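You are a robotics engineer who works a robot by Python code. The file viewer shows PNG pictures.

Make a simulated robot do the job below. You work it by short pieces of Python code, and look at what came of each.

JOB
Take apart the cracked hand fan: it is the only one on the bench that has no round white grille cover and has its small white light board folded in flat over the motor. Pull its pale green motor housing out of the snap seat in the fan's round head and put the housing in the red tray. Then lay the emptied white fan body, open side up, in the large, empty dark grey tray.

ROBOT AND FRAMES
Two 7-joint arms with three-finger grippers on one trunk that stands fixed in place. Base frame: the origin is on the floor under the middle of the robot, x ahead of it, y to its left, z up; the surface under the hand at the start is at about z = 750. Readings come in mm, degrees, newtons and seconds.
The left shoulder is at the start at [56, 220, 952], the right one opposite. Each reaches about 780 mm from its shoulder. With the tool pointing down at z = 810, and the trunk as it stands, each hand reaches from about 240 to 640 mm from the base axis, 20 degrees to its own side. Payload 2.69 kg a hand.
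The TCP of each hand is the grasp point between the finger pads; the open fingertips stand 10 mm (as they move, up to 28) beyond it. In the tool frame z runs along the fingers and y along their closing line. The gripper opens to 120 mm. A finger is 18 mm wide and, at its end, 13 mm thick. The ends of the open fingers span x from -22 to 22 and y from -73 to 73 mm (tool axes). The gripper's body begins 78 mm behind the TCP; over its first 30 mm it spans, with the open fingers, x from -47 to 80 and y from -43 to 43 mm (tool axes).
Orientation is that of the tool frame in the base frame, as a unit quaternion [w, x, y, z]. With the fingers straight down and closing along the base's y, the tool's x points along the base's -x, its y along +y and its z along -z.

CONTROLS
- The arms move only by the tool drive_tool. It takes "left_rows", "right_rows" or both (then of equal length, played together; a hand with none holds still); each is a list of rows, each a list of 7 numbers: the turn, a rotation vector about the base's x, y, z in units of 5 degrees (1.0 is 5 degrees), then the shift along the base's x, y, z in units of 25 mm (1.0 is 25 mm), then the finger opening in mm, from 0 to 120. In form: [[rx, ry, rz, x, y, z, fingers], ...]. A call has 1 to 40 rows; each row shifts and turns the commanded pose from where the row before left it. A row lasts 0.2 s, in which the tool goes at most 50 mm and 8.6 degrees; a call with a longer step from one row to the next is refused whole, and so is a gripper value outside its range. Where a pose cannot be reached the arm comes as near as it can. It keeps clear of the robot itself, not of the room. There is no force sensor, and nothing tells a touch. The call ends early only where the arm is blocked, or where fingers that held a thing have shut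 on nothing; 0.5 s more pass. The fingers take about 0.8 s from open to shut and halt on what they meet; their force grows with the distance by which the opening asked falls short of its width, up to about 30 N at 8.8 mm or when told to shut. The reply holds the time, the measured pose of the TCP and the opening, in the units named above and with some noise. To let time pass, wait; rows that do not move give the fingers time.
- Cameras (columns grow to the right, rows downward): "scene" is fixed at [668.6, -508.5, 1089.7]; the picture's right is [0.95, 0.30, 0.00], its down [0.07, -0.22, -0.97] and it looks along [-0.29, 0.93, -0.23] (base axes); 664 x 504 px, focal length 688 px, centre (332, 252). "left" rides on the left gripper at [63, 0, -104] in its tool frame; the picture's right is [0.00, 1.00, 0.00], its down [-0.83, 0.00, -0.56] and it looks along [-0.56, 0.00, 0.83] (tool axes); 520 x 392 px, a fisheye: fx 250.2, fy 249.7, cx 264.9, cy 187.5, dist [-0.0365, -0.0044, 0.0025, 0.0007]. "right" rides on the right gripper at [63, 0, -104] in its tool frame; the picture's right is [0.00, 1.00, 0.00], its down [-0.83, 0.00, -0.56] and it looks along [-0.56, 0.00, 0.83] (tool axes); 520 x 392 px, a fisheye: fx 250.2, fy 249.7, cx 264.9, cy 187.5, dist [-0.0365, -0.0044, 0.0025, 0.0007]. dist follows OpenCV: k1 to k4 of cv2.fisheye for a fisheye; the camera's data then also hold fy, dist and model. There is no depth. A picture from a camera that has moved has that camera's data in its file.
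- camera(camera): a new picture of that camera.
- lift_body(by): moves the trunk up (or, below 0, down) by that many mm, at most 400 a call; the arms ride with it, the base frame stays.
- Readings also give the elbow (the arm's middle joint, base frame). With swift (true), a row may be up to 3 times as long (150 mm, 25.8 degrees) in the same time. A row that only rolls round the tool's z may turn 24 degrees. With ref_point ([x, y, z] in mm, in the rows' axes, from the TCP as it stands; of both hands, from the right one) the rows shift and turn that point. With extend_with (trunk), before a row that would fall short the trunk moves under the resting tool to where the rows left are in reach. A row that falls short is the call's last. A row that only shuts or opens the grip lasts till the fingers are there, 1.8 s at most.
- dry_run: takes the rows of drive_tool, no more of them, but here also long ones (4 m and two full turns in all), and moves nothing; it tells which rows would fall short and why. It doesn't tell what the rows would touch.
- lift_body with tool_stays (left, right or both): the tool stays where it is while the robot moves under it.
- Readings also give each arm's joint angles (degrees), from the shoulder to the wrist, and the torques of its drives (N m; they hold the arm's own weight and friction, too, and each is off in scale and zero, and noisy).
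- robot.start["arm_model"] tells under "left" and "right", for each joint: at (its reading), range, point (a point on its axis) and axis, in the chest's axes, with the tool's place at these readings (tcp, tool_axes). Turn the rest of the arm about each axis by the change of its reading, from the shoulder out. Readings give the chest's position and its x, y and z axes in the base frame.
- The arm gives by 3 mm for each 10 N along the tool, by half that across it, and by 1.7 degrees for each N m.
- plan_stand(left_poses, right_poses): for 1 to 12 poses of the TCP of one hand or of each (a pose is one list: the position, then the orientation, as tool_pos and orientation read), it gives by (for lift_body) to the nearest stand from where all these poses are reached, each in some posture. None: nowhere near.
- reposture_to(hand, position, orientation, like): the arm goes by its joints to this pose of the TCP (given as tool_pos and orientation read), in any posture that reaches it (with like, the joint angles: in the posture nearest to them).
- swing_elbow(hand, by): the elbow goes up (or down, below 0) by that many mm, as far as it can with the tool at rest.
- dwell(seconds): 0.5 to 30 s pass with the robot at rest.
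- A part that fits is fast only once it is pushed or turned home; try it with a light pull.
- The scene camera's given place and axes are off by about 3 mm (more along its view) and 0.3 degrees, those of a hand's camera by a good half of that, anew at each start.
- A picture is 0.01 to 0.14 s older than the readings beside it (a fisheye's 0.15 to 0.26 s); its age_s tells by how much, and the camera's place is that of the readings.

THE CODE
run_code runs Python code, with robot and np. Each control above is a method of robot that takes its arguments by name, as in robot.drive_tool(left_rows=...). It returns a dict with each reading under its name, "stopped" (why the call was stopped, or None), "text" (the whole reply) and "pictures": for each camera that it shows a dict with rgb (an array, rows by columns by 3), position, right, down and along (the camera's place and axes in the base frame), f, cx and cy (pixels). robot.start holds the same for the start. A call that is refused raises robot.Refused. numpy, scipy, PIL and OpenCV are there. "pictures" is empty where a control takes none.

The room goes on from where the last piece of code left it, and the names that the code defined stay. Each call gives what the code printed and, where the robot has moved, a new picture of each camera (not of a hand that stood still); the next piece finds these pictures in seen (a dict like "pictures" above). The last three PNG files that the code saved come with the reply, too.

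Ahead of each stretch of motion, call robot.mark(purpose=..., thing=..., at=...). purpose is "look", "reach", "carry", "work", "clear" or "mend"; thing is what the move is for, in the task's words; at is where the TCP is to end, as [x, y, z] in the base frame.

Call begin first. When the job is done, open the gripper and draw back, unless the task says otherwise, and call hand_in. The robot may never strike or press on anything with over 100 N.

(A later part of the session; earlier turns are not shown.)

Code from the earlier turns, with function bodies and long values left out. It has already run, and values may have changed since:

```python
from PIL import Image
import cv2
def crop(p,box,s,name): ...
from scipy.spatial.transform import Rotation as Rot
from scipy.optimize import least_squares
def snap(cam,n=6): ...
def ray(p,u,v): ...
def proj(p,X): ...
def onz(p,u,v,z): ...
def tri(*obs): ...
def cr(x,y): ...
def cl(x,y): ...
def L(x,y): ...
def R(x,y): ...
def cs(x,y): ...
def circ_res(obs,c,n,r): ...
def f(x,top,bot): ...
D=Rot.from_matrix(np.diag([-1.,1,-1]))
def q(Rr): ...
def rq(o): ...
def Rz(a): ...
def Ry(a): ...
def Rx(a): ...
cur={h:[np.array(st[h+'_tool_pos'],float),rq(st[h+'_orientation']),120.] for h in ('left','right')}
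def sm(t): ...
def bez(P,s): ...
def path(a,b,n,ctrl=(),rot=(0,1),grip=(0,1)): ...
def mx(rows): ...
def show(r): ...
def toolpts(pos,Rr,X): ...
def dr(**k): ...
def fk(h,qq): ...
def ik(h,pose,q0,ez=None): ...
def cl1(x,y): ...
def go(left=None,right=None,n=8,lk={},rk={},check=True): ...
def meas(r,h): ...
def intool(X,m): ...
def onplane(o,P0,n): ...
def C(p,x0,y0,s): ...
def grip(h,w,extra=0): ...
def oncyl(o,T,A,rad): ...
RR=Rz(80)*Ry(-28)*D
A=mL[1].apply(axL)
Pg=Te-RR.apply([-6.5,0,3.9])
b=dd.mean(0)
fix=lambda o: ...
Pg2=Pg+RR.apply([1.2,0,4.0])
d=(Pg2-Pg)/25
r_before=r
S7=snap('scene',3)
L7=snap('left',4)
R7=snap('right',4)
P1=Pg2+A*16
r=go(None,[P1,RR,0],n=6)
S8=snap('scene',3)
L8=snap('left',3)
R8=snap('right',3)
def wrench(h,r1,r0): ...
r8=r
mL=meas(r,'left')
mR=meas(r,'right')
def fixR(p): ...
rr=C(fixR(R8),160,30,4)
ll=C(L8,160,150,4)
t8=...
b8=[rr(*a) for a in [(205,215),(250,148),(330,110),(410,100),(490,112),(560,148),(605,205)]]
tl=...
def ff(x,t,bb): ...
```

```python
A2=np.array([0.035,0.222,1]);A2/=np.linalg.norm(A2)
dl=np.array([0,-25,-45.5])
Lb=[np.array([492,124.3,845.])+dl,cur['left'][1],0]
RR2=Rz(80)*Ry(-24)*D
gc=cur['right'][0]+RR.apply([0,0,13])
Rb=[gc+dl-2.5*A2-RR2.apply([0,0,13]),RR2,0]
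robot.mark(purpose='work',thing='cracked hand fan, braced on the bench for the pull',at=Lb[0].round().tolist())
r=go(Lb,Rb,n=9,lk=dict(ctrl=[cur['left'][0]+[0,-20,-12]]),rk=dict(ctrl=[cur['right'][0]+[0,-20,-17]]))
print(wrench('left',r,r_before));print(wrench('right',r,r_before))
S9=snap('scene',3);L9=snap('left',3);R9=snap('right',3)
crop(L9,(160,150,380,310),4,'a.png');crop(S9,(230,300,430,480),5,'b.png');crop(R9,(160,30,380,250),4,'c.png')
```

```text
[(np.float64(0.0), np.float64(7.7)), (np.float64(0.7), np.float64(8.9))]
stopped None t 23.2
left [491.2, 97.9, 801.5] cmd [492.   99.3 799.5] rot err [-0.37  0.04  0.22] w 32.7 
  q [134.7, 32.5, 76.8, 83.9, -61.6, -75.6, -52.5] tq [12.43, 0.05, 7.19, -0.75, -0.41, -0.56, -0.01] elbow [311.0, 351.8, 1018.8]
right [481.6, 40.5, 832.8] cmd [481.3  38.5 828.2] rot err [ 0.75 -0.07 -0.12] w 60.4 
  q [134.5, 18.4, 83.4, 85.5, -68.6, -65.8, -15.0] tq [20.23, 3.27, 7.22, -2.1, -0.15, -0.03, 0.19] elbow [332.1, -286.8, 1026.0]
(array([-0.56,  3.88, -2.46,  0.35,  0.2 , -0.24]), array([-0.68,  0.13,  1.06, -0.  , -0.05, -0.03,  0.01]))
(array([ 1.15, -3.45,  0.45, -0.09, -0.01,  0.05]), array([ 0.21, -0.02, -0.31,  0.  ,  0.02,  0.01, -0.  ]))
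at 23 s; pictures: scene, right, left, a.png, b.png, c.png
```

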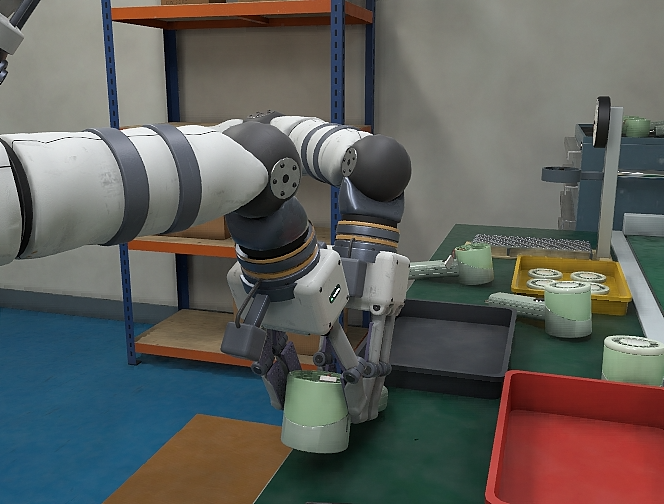

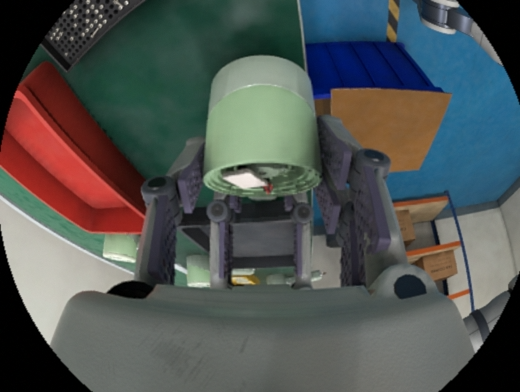

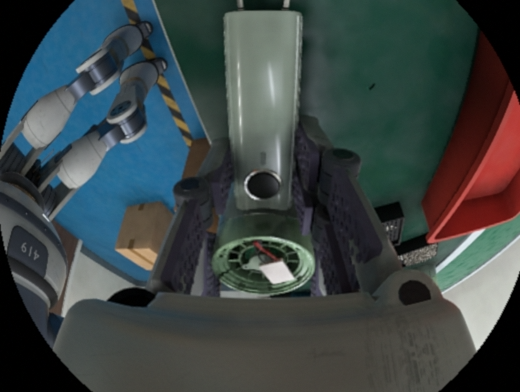

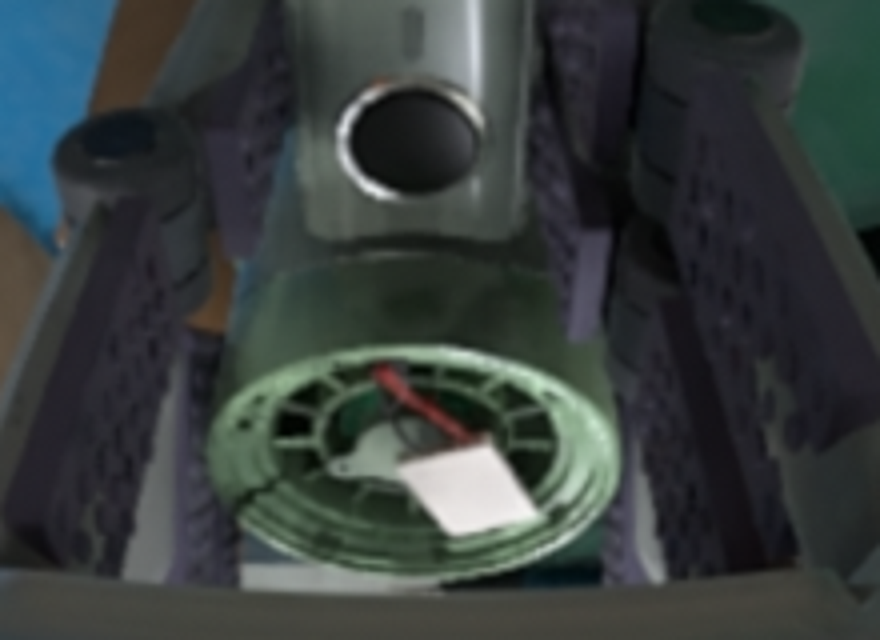

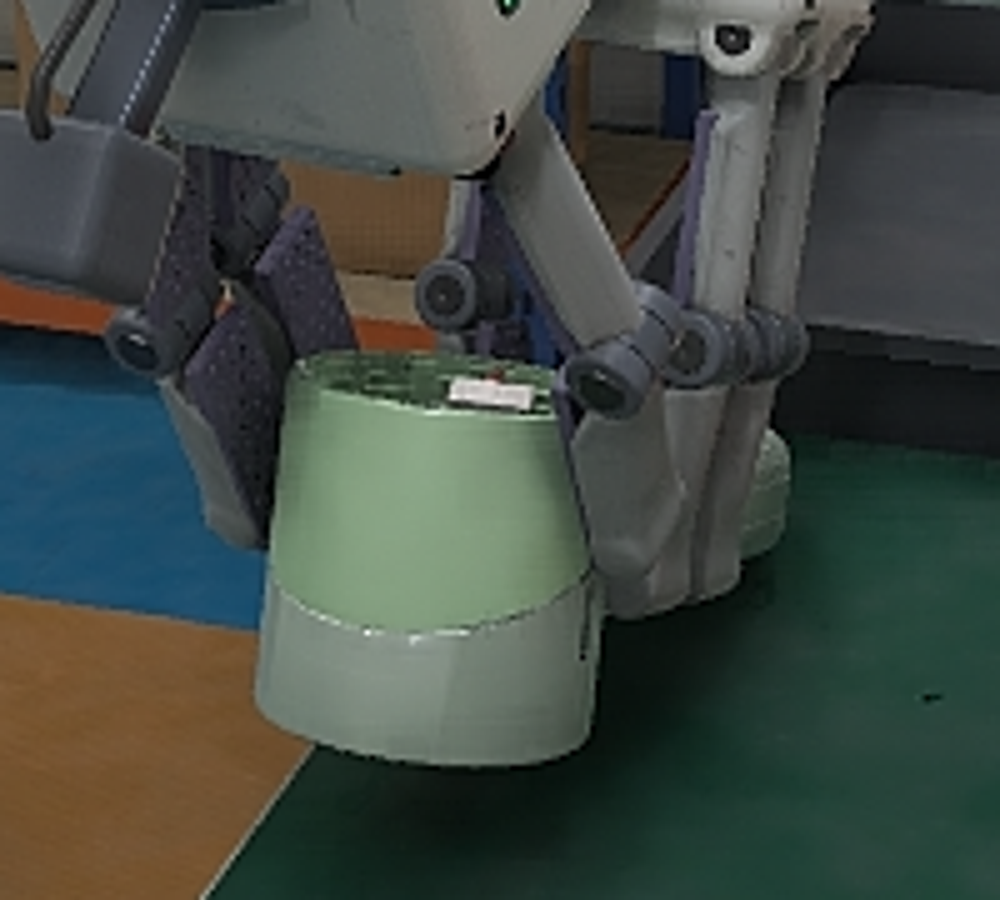

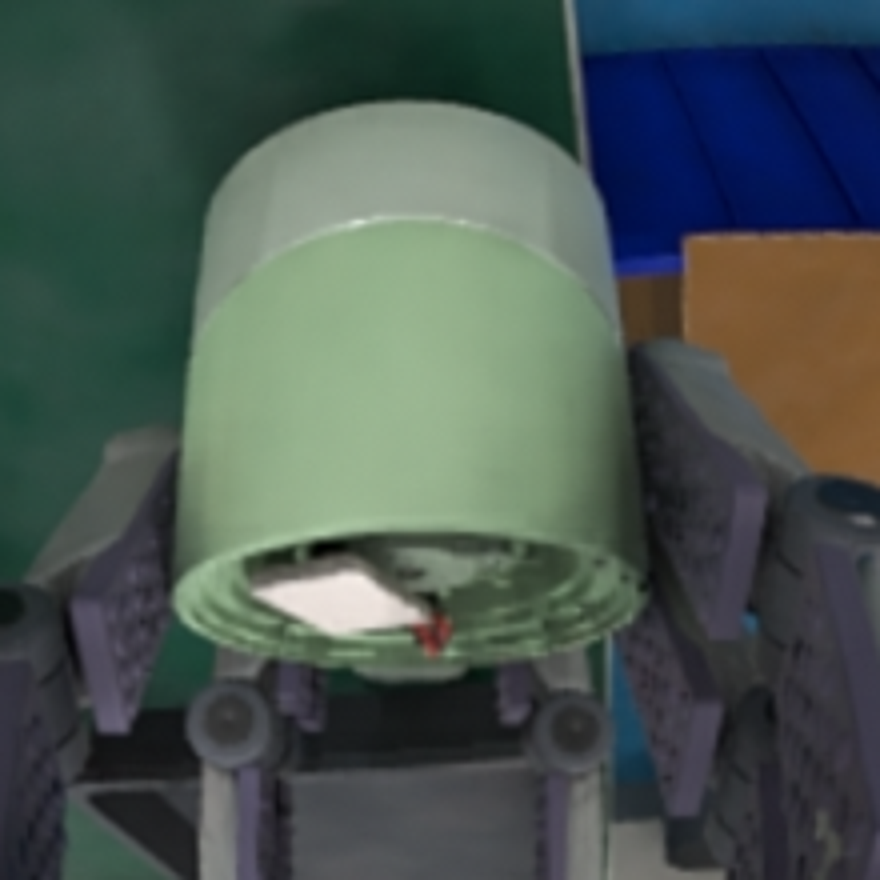

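```python
r9=r;mR9=meas(r,'right');mR8=meas(r8,'right')
A3=(mR9[1]*mR8[1].inv()).apply(A2);print(A3,np.degrees(np.arccos(A3[2])))
Lp=[cur['left'][0]-A3*10,cur['left'][1],0];Rp=[cur['right'][0]+A3*10,RR2,0]
robot.mark(purpose='work',thing='pale green motor housing',at=Rp[0].round().tolist())
r=go(Lp,Rp,n=7)
print(wrench('left',r,r_before));print(wrench('right',r,r_before))
S10=snap('scene',3);L10=snap('left',3);R10=snap('right',3)
crop(L10,(160,150,380,310),4,'a.png');crop(S10,(230,300,430,480),5,'b.png');crop(R10,(160,30,380,250),4,'c.png')
```

```text
[0.04087502 0.26410641 0.96362702] 15.500735463529582
[(np.float64(0.0), np.float64(2.1)), (np.float64(0.0), np.float64(2.1))]
stopped None t 24.8
left [492.5, 99.0, 802.3] cmd [491.6  96.7 789.9] rot err [-0.98 -0.34  0.05] w 32.7 
  q [134.7, 32.9, 76.9, 84.3, -61.5, -75.1, -52.7] tq [3.81, -4.48, -1.62, 1.4, -0.63, 0.28, 0.11] elbow [308.5, 354.3, 1016.8]
right [480.9, 41.2, 834.1] cmd [481.7  41.2 837.8] rot err [-0.49  0.01 -0.38] w 60.4 
  q [135.2, 17.5, 83.0, 84.5, -68.2, -66.8, -14.8] tq [31.44, 1.08, 14.38, -3.68, 1.38, 2.16, 0.19] elbow [328.4, -278.7, 1031.5]
(array([  3.76,  -6.24, -26.78,   0.47,   0.65,  -0.25]), array([-2.46,  0.48,  3.85, -0.  , -0.17, -0.13,  0.03]))
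(array([ 4.78,  6.72, 25.68, -1.8 ,  1.56,  0.56]), array([-1.4 ,  0.16,  2.  , -0.  , -0.11, -0.08,  0.02]))
at 25 s; pictures: scene, a.png, b.png, c.png
```

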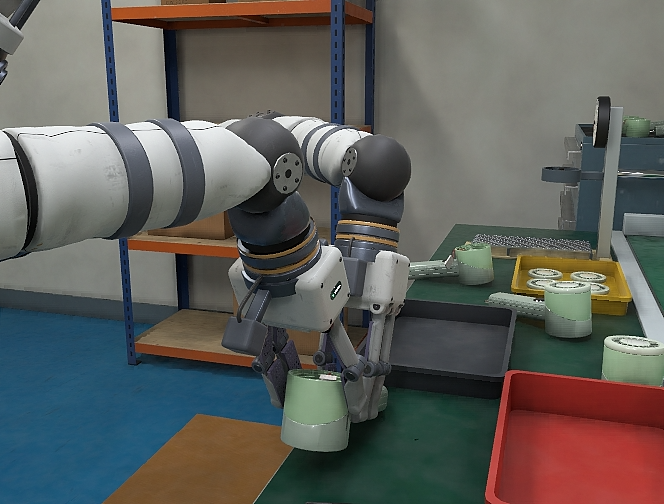

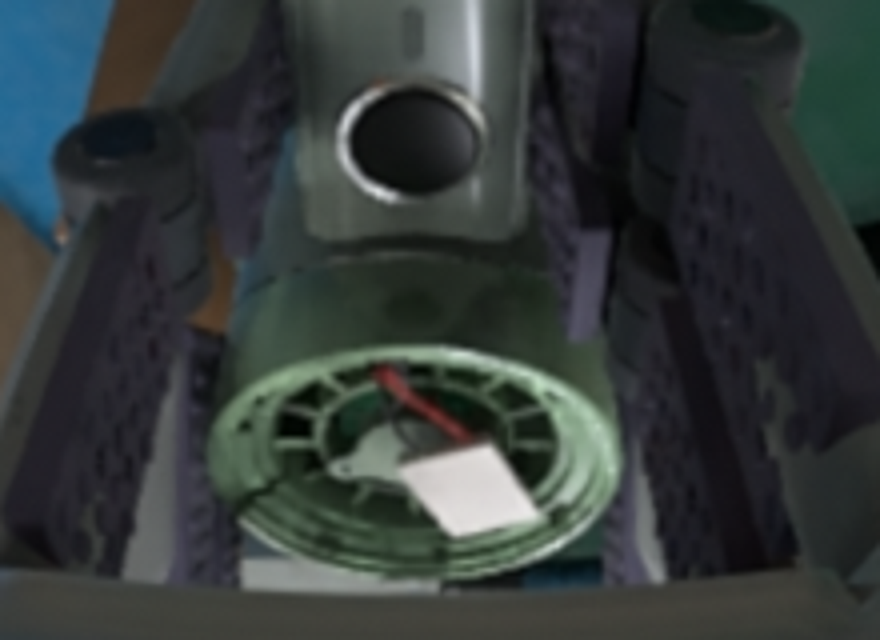

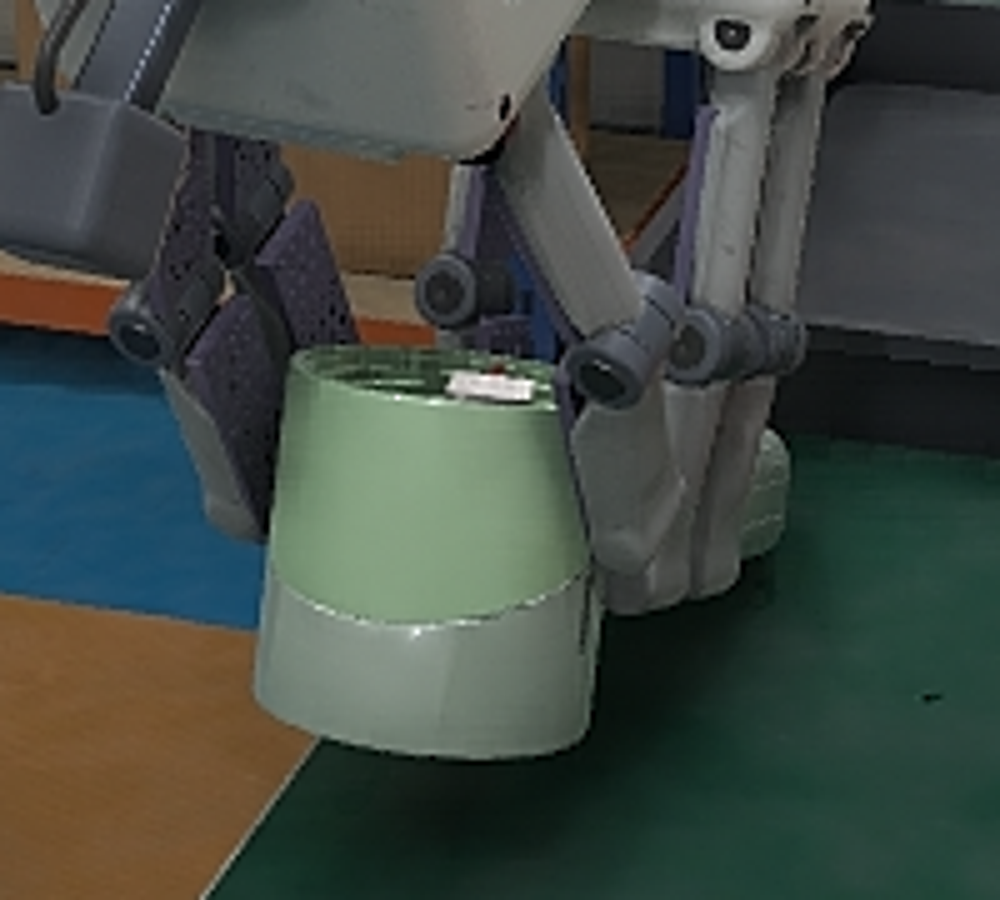

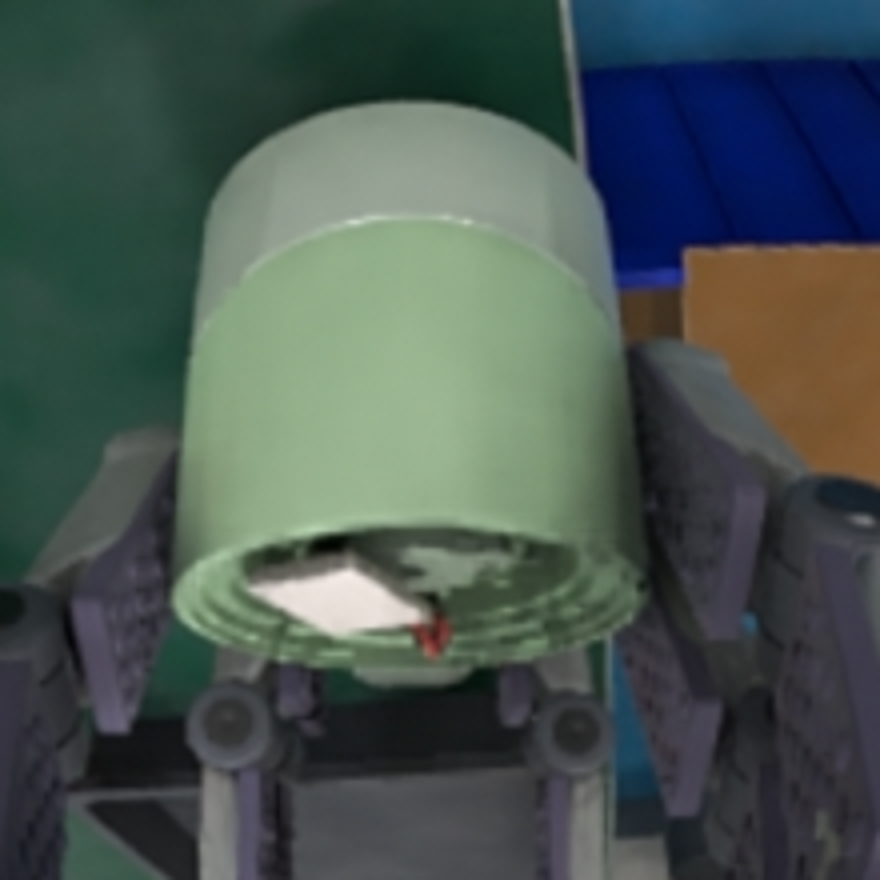

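```python
r10=r
def wrench2(h,r1,r0):
    p,Rr,pts,ax=fk(h,r1[h+'_joint angles']);p=p+Rr.apply([0,0,13]);J=np.c_[np.cross(ax,(p-pts)/1000),ax]
    dt=np.array(r1[h+'_joint torques'])-r0[h+'_joint torques'];W=1/np.array([1.2,1.2,.9,.6,.2,.2,.1])
    M=np.r_[J*W[:,None],np.c_[np.zeros((3,3)),np.eye(3)/.35]];x=np.linalg.lstsq(M,np.r_[dt*W,0,0,0],rcond=None)[0];return x.round(2),(J@x-dt).round(2)
for rr_ in (r8,r9,r10):
    print(wrench2('left',rr_,r_before));print(wrench2('right',rr_,r_before));print()
S10=snap('scene',8)
crop(S10,(262,360,372,460),10,'b.png')
```

```text
(array([  0.83,   4.02, -15.32,   0.1 ,   0.05,  -0.08]), array([-2.05,  1.54,  1.84,  0.36, -0.06,  0.  ,  0.01]))
(array([-1.44, -3.24, 15.63, -0.07,  0.05,  0.14]), array([-1.16,  1.07,  0.99,  0.54, -0.09,  0.01,  0.02]))

(array([-1.63,  4.73, -3.27,  0.02, -0.03, -0.14]), array([-0.97,  0.46,  0.85,  0.08, -0.03, -0.01,  0.02]))
(array([ 0.97, -3.69,  0.58, -0.02, -0.03,  0.04]), array([ 0.28,  0.06, -0.27, -0.  ,  0.02,  0.01,  0.  ]))

(array([  1.02,  -4.93, -29.14,  -0.08,   0.1 ,  -0.05]), array([-3.32,  0.92,  3.28,  0.39, -0.16, -0.07,  0.03]))
(array([-1.87, -0.38, 22.79, -0.13,  0.12,  0.07]), array([-1.97,  1.91,  1.52,  0.74, -0.11,  0.02,  0.02]))
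at 25 s; pictures: b.png
```

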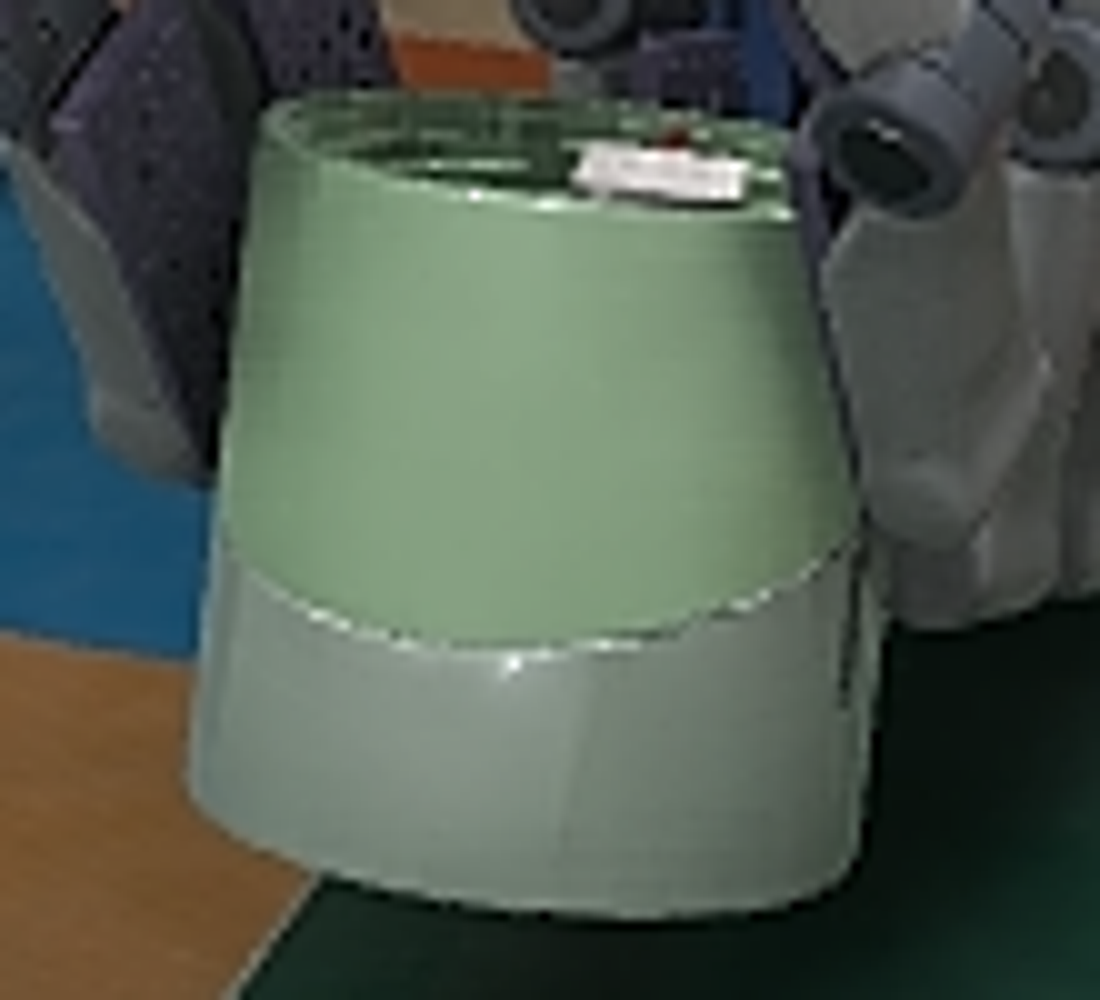

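```python
dirp=np.array([0.06,0.36,0.93]);dirp/=np.linalg.norm(dirp)
RR3=Rz(80)*Ry(-22.5)*D
gc=cur['right'][0]+RR2.apply([0,0,13])
Lp=[cur['left'][0]-A3*2.5,cur['left'][1],0];Rp=[gc+dirp*9-RR3.apply([0,0,13]),RR3,0]
robot.mark(purpose='work',thing='pale green motor housing',at=Rp[0].round().tolist())
r=go(Lp,Rp,n=6)
print(wrench2('left',r,r_before));print(wrench2('right',r,r_before))
S11=snap('scene',3);L11=snap('left',3);R11=snap('right',3)
crop(L11,(160,150,380,310),4,'a.png');crop(S11,(230,300,430,480),5,'b.png');crop(R11,(160,30,380,250),4,'c.png')
```

```text
[(np.float64(0.0), np.float64(0.6)), (np.float64(0.4), np.float64(2.2))]
stopped None t 26.4
left [492.4, 98.1, 805.0] cmd [491.5  96.  787.5] rot err [-0.84 -0.52  0.07] w 32.7 
  q [135.1, 32.9, 76.9, 84.3, -61.5, -75.3, -52.6] tq [1.21, -5.66, -4.26, 2.07, -0.99, 0.82, 0.06] elbow [304.0, 355.1, 1021.7]
right [483.0, 43.7, 841.2] cmd [482.3  44.7 846.3] rot err [-0.35  0.43 -0.35] w 60.4 
  q [136.2, 15.5, 83.1, 81.7, -66.8, -69.2, -15.4] tq [34.48, 1.44, 16.28, -3.83, 1.92, 2.21, -0.01] elbow [332.3, -272.1, 1037.0]
(array([  3.3 ,  -8.24, -37.81,  -0.1 ,   0.06,  -0.08]), array([-4.12,  0.78,  3.93,  0.26, -0.17, -0.1 ,  0.03]))
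(array([-4.09, -1.43, 29.84, -0.11,  0.08,  0.25]), array([-2.2 ,  1.9 ,  1.89,  0.83, -0.14,  0.01,  0.04]))
at 26 s; pictures: scene, right, a.png, b.png, c.png
```

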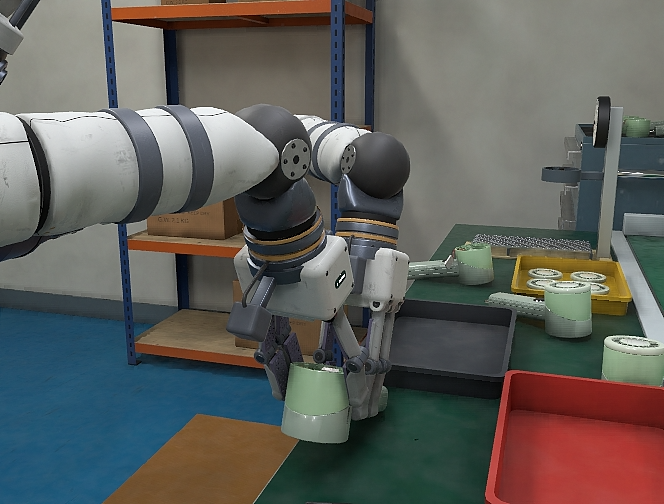

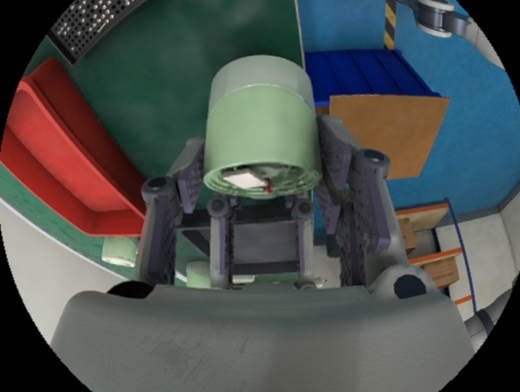

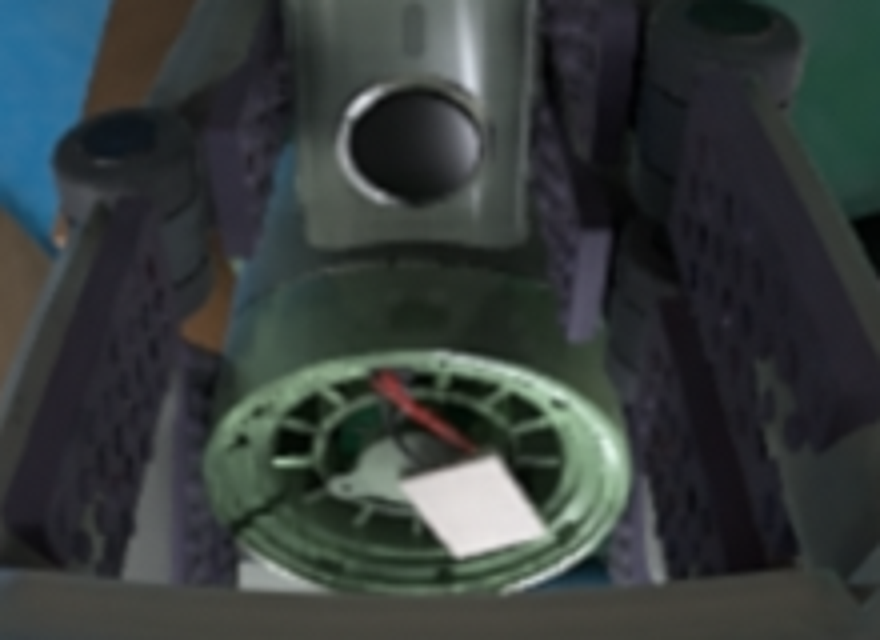

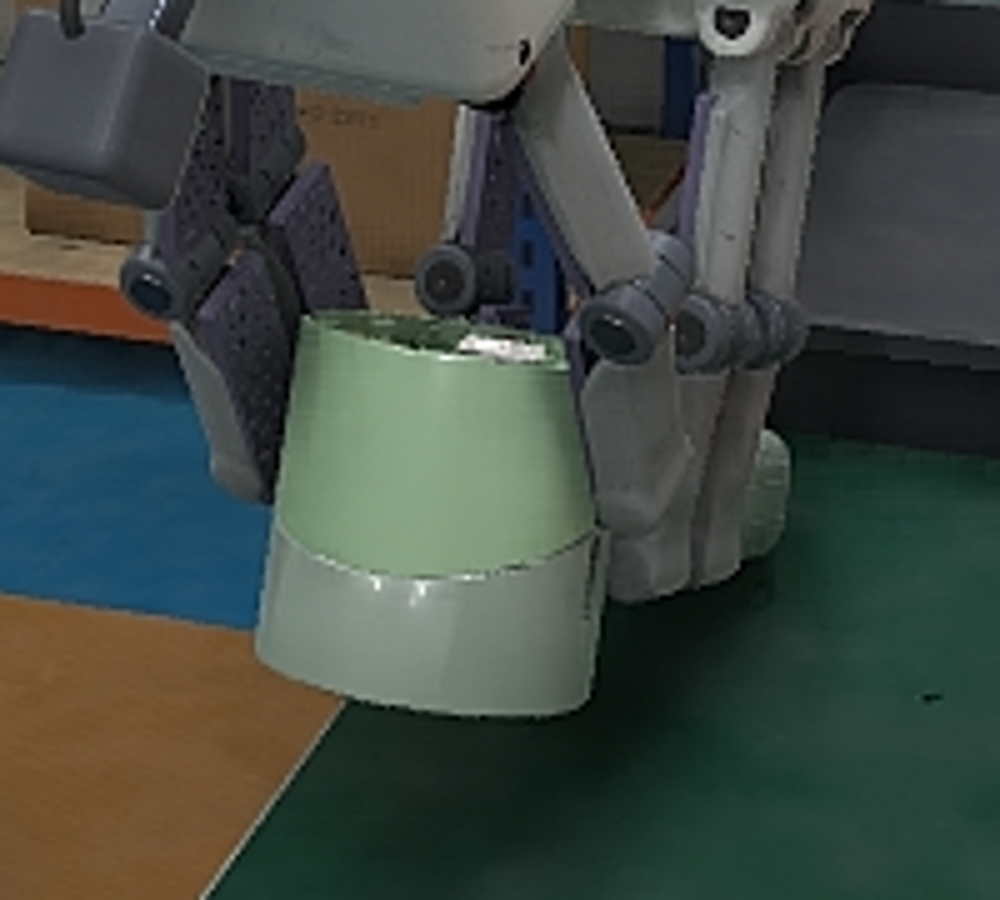

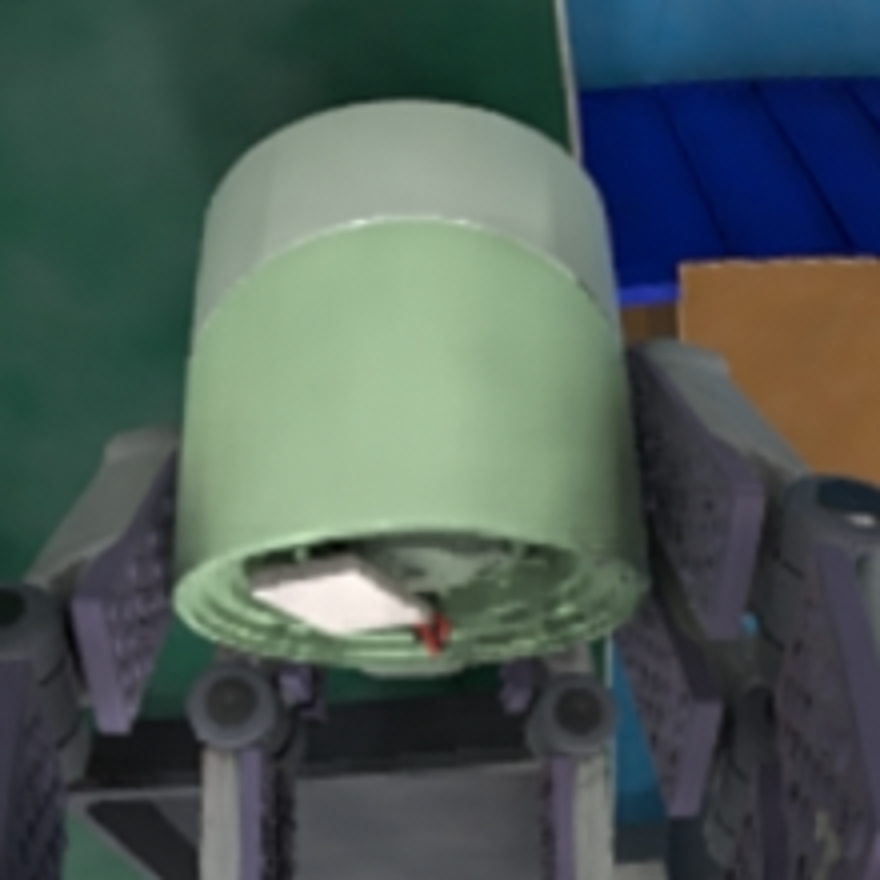

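```python
r11=r
def gray(p): return cv2.cvtColor(p['rgb'],cv2.COLOR_RGB2GRAY)
ims=[Image.fromarray(p['rgb']).crop((205,0,325,305)).resize((360,915),Image.BICUBIC) for p in (L7,L8,L9,L10,L11)]
W=Image.new('RGB',(1800,915))
for i,m_ in enumerate(ims): W.paste(m_,(360*i,0))
W.save('a.png')
ims=[Image.fromarray(p['rgb']).crop((235,50,295,205)).resize((360,930),Image.BICUBIC) for p in (R7,R8,R9,R10,R11)]
W=Image.new('RGB',(1800,930))
for i,m_ in enumerate(ims): W.paste(m_,(360*i,0))
W.save('b.png')
# fan pose from the right hand, expressed in the left tool
TR=np.array([-7.6,0.5,4.0]);AR=mR8[1].inv().apply(A2)
for rr_ in (r8,r9,r10,r11):
    a,c=meas(rr_,'right'),meas(rr_,'left');T=a[0]+a[1].apply(TR);Aa=a[1].apply(AR);Hh=np.cross(c[1].apply([0,1,0]),Aa)
    print(np.degrees(np.arccos(Aa[2])).round(1),'grip pt',intool(T-37*Aa-57*Hh,c).round(1),'tail',(T-50.8*Aa-130*Hh).round(1))
```

```text
12.7 grip pt [ 1.7 -0.4 20.3] tail [502.8 186.  796.9]
15.5 grip pt [ 2.   0.  20.5] tail [501.8 159.1 748.7]
16.7 grip pt [ 0.6 -1.7 21.6] tail [501.6 157.8 747.4]
18.2 grip pt [ 1.8 -0.4 17.9] tail [503.  158.2 751.5]
at 26 s; pictures: a.png, b.png
```

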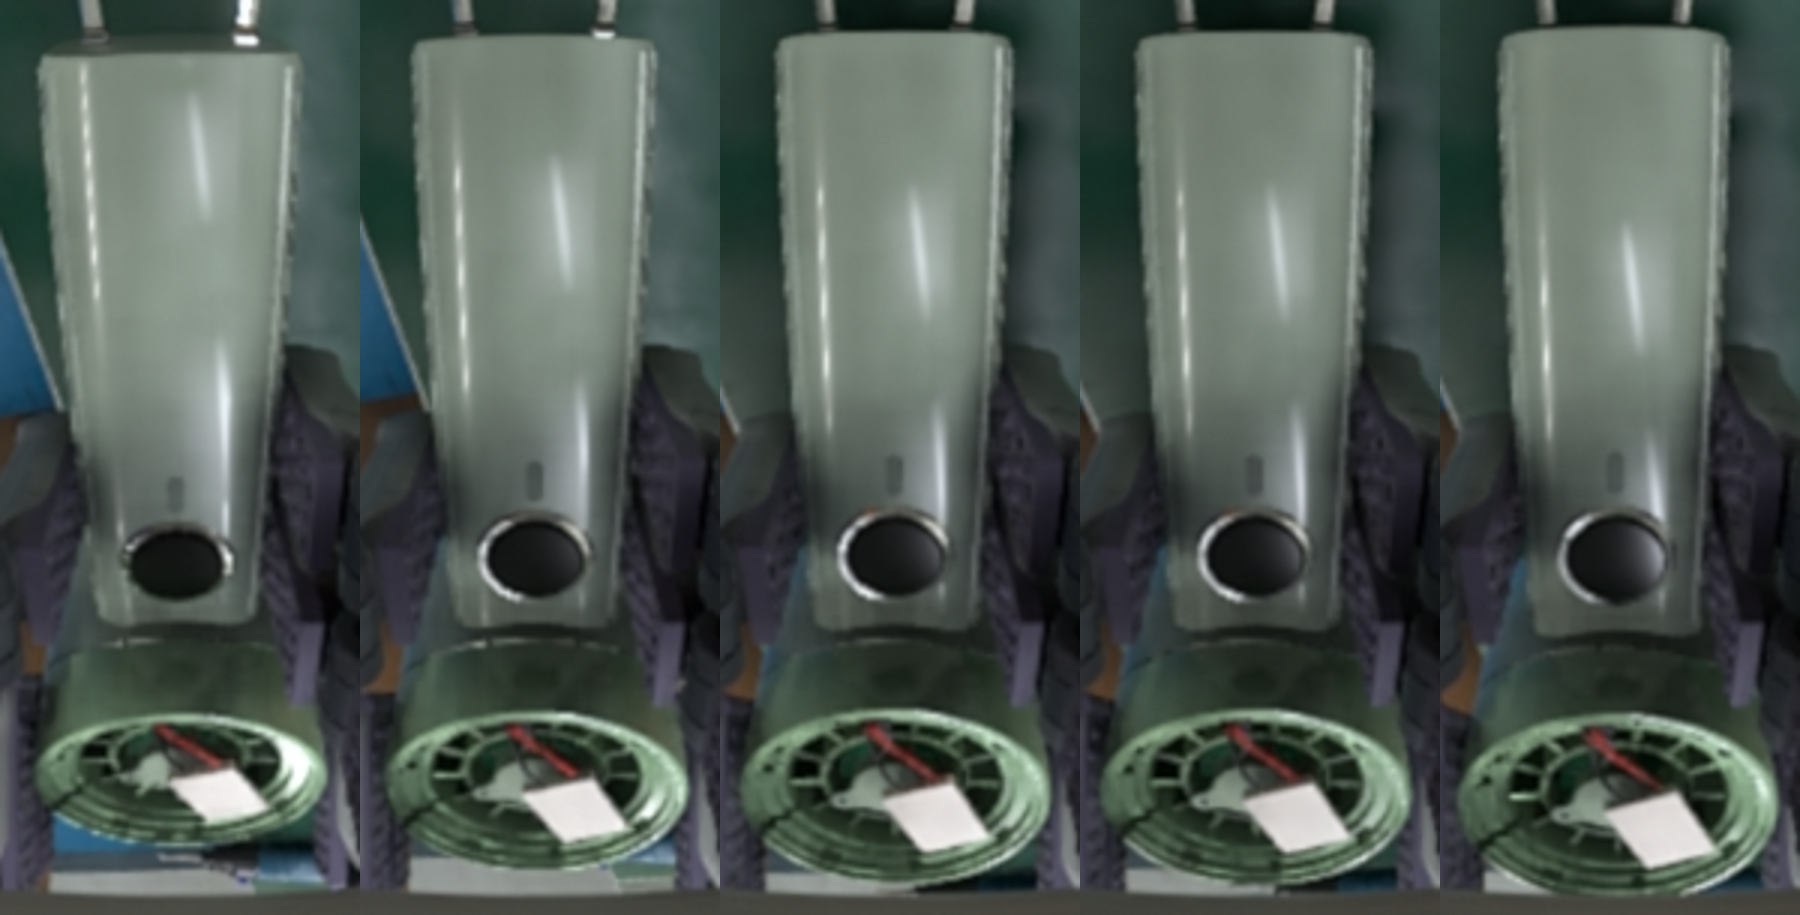

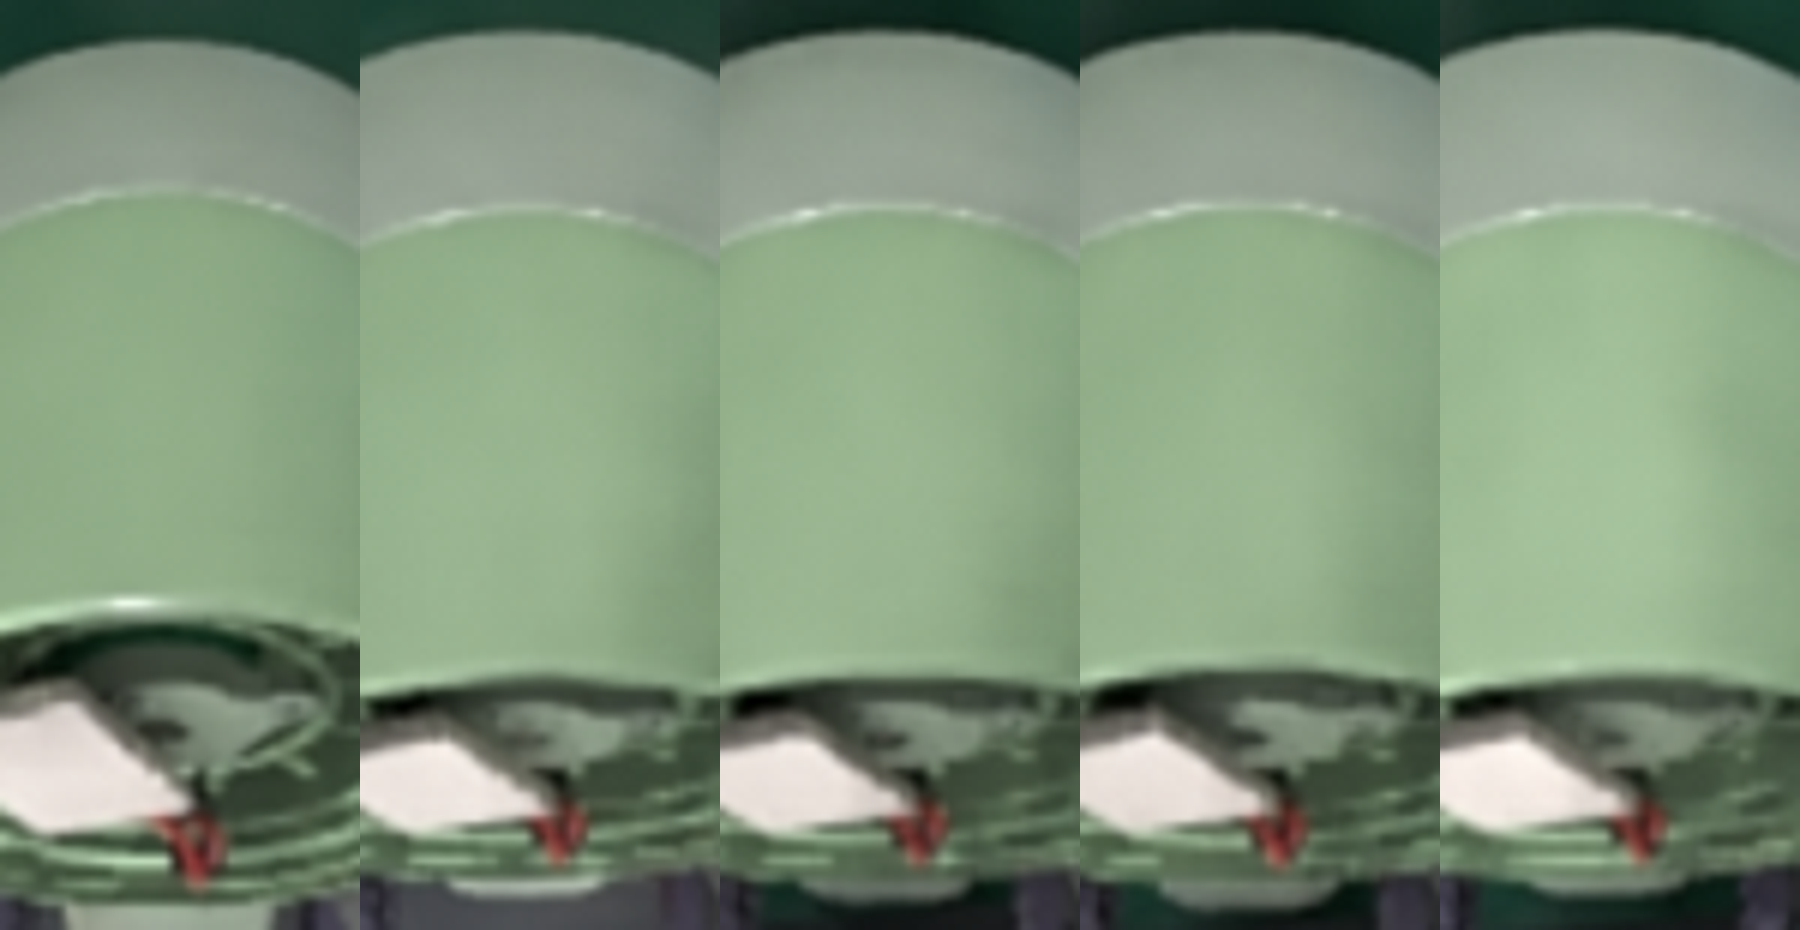

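```python
mR=meas(r11,'right');tail=np.array([502.5,158.3,749.5]);Yf=np.array([np.cos(np.radians(10)),-np.sin(np.radians(10)),0])
Q=Rot.from_rotvec(Yf*np.radians(9.5))
off=np.array([0.3,2.0,4.6])
pa=tail+Q.apply(np.array([482.2,43.9,841.2])-tail);RR4=Rz(80)*Ry(-31.2)*D
print(pa,np.degrees(((Q*mR[1])*RR4.inv()).as_rotvec()))
robot.mark(purpose='mend',thing='pale green motor housing',at=pa.round().tolist())
r=go([np.array([491.5,93,792.]),cur['left'][1],0],[pa-off,RR4,0],n=7)
print(wrench2('left',r,r_before));print(wrench2('right',r,r_before))
r=go([np.array([491.2,91.4,785.5]),cur['left'][1],0],[cur['right'][0],RR4,72],n=5,lk=dict(ctrl=[cur['left'][0]]*2),rk=dict(grip=(0,.01)))
print(wrench2('left',r,r_before));print(wrench2('right',r,r_before))
r12=r
S12=snap('scene',3);L12=snap('left',3);R12=snap('right',5)
crop(L12,(160,150,380,310),4,'a.png');crop(S12,(230,320,430,500),5,'b.png');crop(R12,(160,30,380,250),4,'c.png')
```

```text
[479.8485554   30.56429499 820.76599276] [ 0.44384748  0.34528288 -0.28366684]
[(np.float64(0.0), np.float64(1.2)), (np.float64(1.9), np.float64(7.3))]
stopped None t 28.2
left [491.1, 91.9, 792.1] cmd [491.5  93.  792. ] rot err [ 0.49 -0.48 -0.03] w 32.7 
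  q [134.5, 31.4, 75.8, 84.6, -62.6, -74.3, -51.4] tq [12.14, 0.62, 8.63, -1.05, 0.19, 0.55, 0.1] elbow [311.7, 348.4, 1014.4]
right [480.2, 30.8, 823.1] cmd [479.5  28.6 816.2] rot err [ 0.47  0.3  -0.27] w 60.1 
  q [130.5, 25.2, 85.1, 92.0, -70.9, -59.3, -15.6] tq [19.51, 2.07, 7.16, -0.83, -0.03, 0.06, 0.15] elbow [329.8, -318.9, 1006.8]
(array([ 0.21,  1.13, -2.56, -0.26,  0.08, -0.04]), array([-0.19, -1.03,  0.73,  0.18, -0.1 , -0.05,  0.02]))
(array([-0.4 , -1.38, -1.51, -0.11, -0.2 , -0.01]), array([ 0.1 , -0.03, -0.47, -0.48,  0.11,  0.01, -0.02]))
[(np.float64(0.0), np.float64(3.0)), (np.float64(0.0), np.float64(0.0))]
stopped None t 30.0
left [491.1, 90.3, 786.7] cmd [491.2  91.4 785.5] rot err [ 0.58 -0.41 -0.04] w 32.7 
  q [134.1, 31.3, 75.4, 84.7, -62.8, -73.7, -51.5] tq [10.33, 0.73, 6.6, -0.03, 0.14, -0.11, 0.15] elbow [310.5, 347.4, 1013.8]
right [479.0, 28.3, 816.8] cmd [479.5  28.6 816.2] rot err [ 0.01 -0.03  0.14] w 71.4 
  q [130.1, 25.2, 84.6, 92.3, -71.4, -58.9, -16.0] tq [19.75, 0.72, 8.08, -1.22, 0.21, 0.74, 0.23] elbow [326.2, -319.7, 1007.4]
(array([-2.02,  2.08, -6.91, -0.23,  0.03,  0.02]), array([-0.61, -1.19,  0.93, -0.04, -0.08, -0.07,  0.01]))
(array([ 0.62,  1.81, -0.81, -0.11, -0.08, -0.03]), array([ 0.19,  0.41, -0.49, -0.16,  0.07,  0.03, -0.01]))
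at 30 s; pictures: scene, right, left, a.png, b.png, c.png
```

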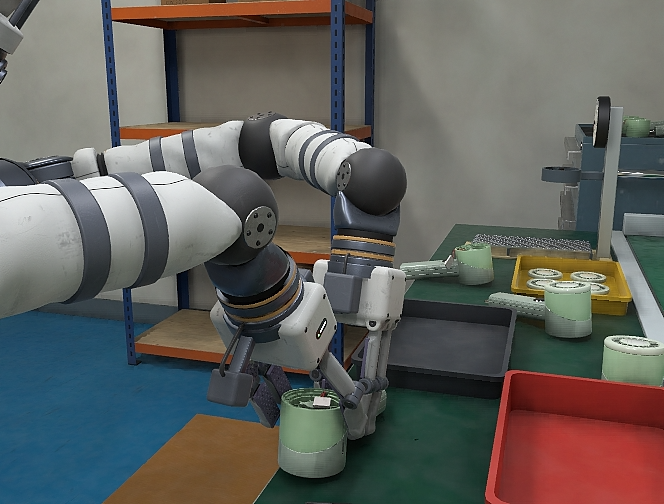

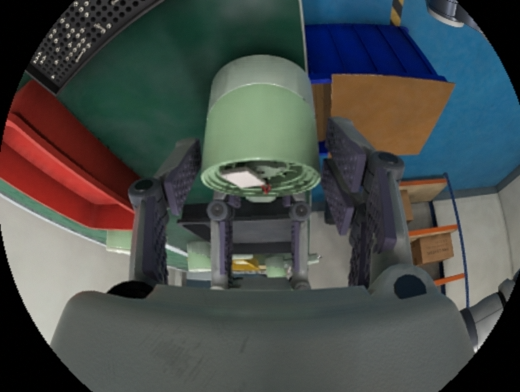

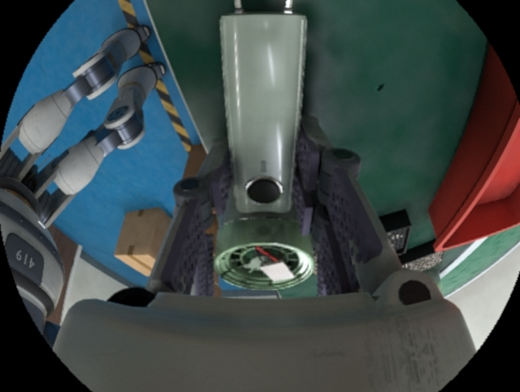

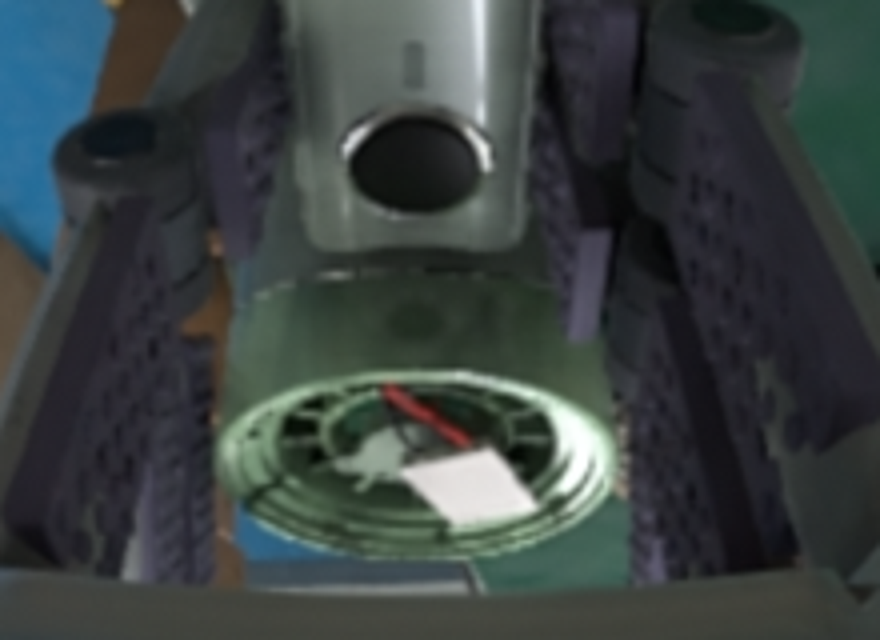

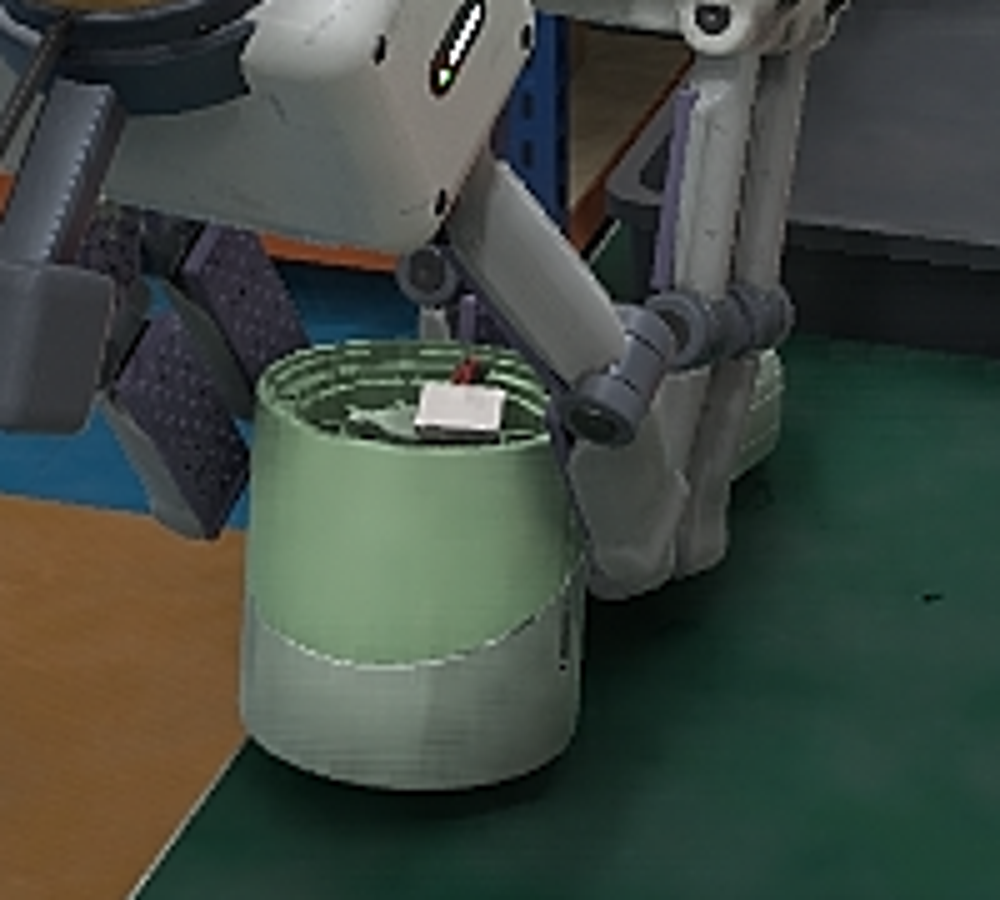

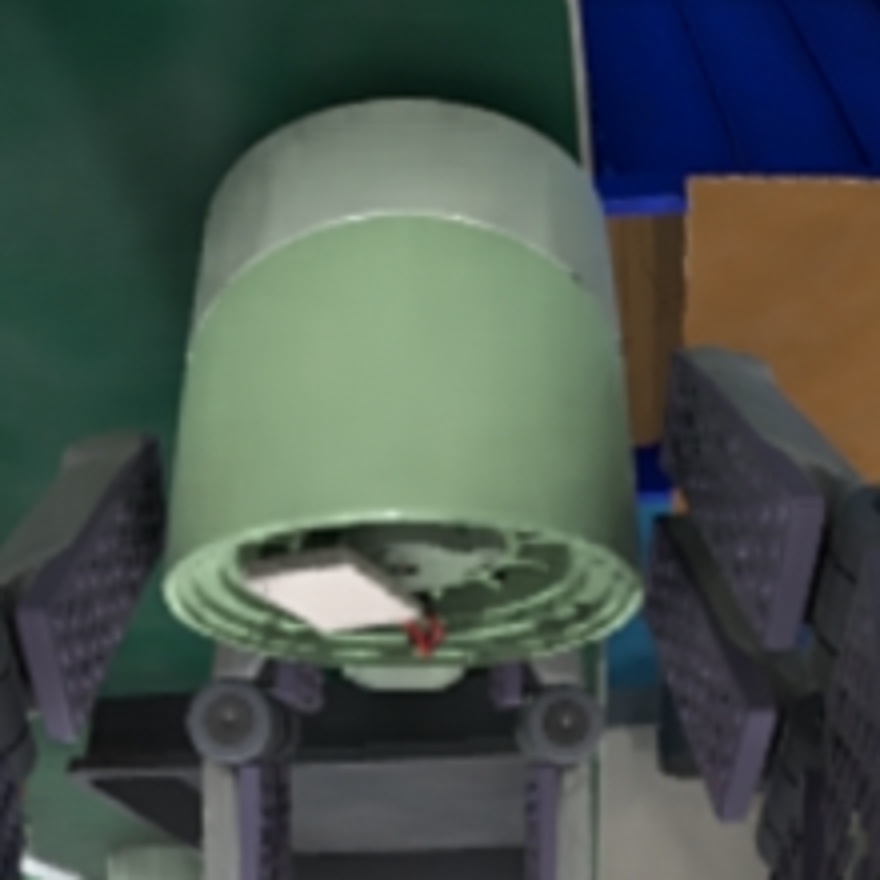

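```python
mL=meas(r,'left');mR=meas(r,'right')
rr=C(fixR(R12),160,30,4);ll=C(L12,160,150,4);ss=C(S12,230,320,5)
t12=[rr(*a) for a in [(400,510),(285,520),(200,552),(164,595),(200,634),(300,660),(410,668),(520,659),(608,630),(643,590),(605,548),(515,519)]]
b12=[rr(*a) for a in [(205,212),(250,145),(325,108),(405,97),(485,110),(555,146),(600,200)]]
tl=[ll(*a) for a in [(415,369),(320,379),(248,410),(216,458),(248,508),(325,546),(420,559),(515,545),(585,508),(616,457),(585,410),(508,379)]]
ts=[ss(*a) for a in [(257,392),(280,360),(340,341),(410,339),(490,348),(290,428),(360,447),(440,454),(520,447)]]
bs=[ss(*a) for a in [(242,722),(275,757),(340,783),(420,791),(500,782),(555,758),(575,735)]]
for t,bb in [(t12,b12),(tl,[]),(ts+t12+tl,bs+b12)]:
    s=least_squares(ff,[481,36,815,.02,.12],args=(t,bb));print(s.x.round(3),np.degrees(np.arctan(np.hypot(*s.x[3:]))),np.std(s.fun),intool(s.x[:3],mR).round(1),intool(s.x[:3],mL).round(1))
```

```text
[4.81091e+02 3.55400e+01 8.18390e+02 1.50000e-02 1.38000e-01] 7.929074249768475 0.33347082700517294 [-7.2 -0.8  2.5] [-62.6  -0.1 -13.6]
[4.80576e+02 3.61860e+01 8.16485e+02 2.20000e-02 1.44000e-01] 8.30463812702466 0.2832334561235181 [-6.7 -0.2  4.4] [-61.5  -0.8 -12. ]
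[4.81016e+02 3.69170e+01 8.17210e+02 1.60000e-02 1.43000e-01] 8.16991429721923 0.69711464779274 [-7.8 -0.5  4.2] [-61.   -0.5 -12.9]
at 30 s; pictures: none, as the robot has not moved
```

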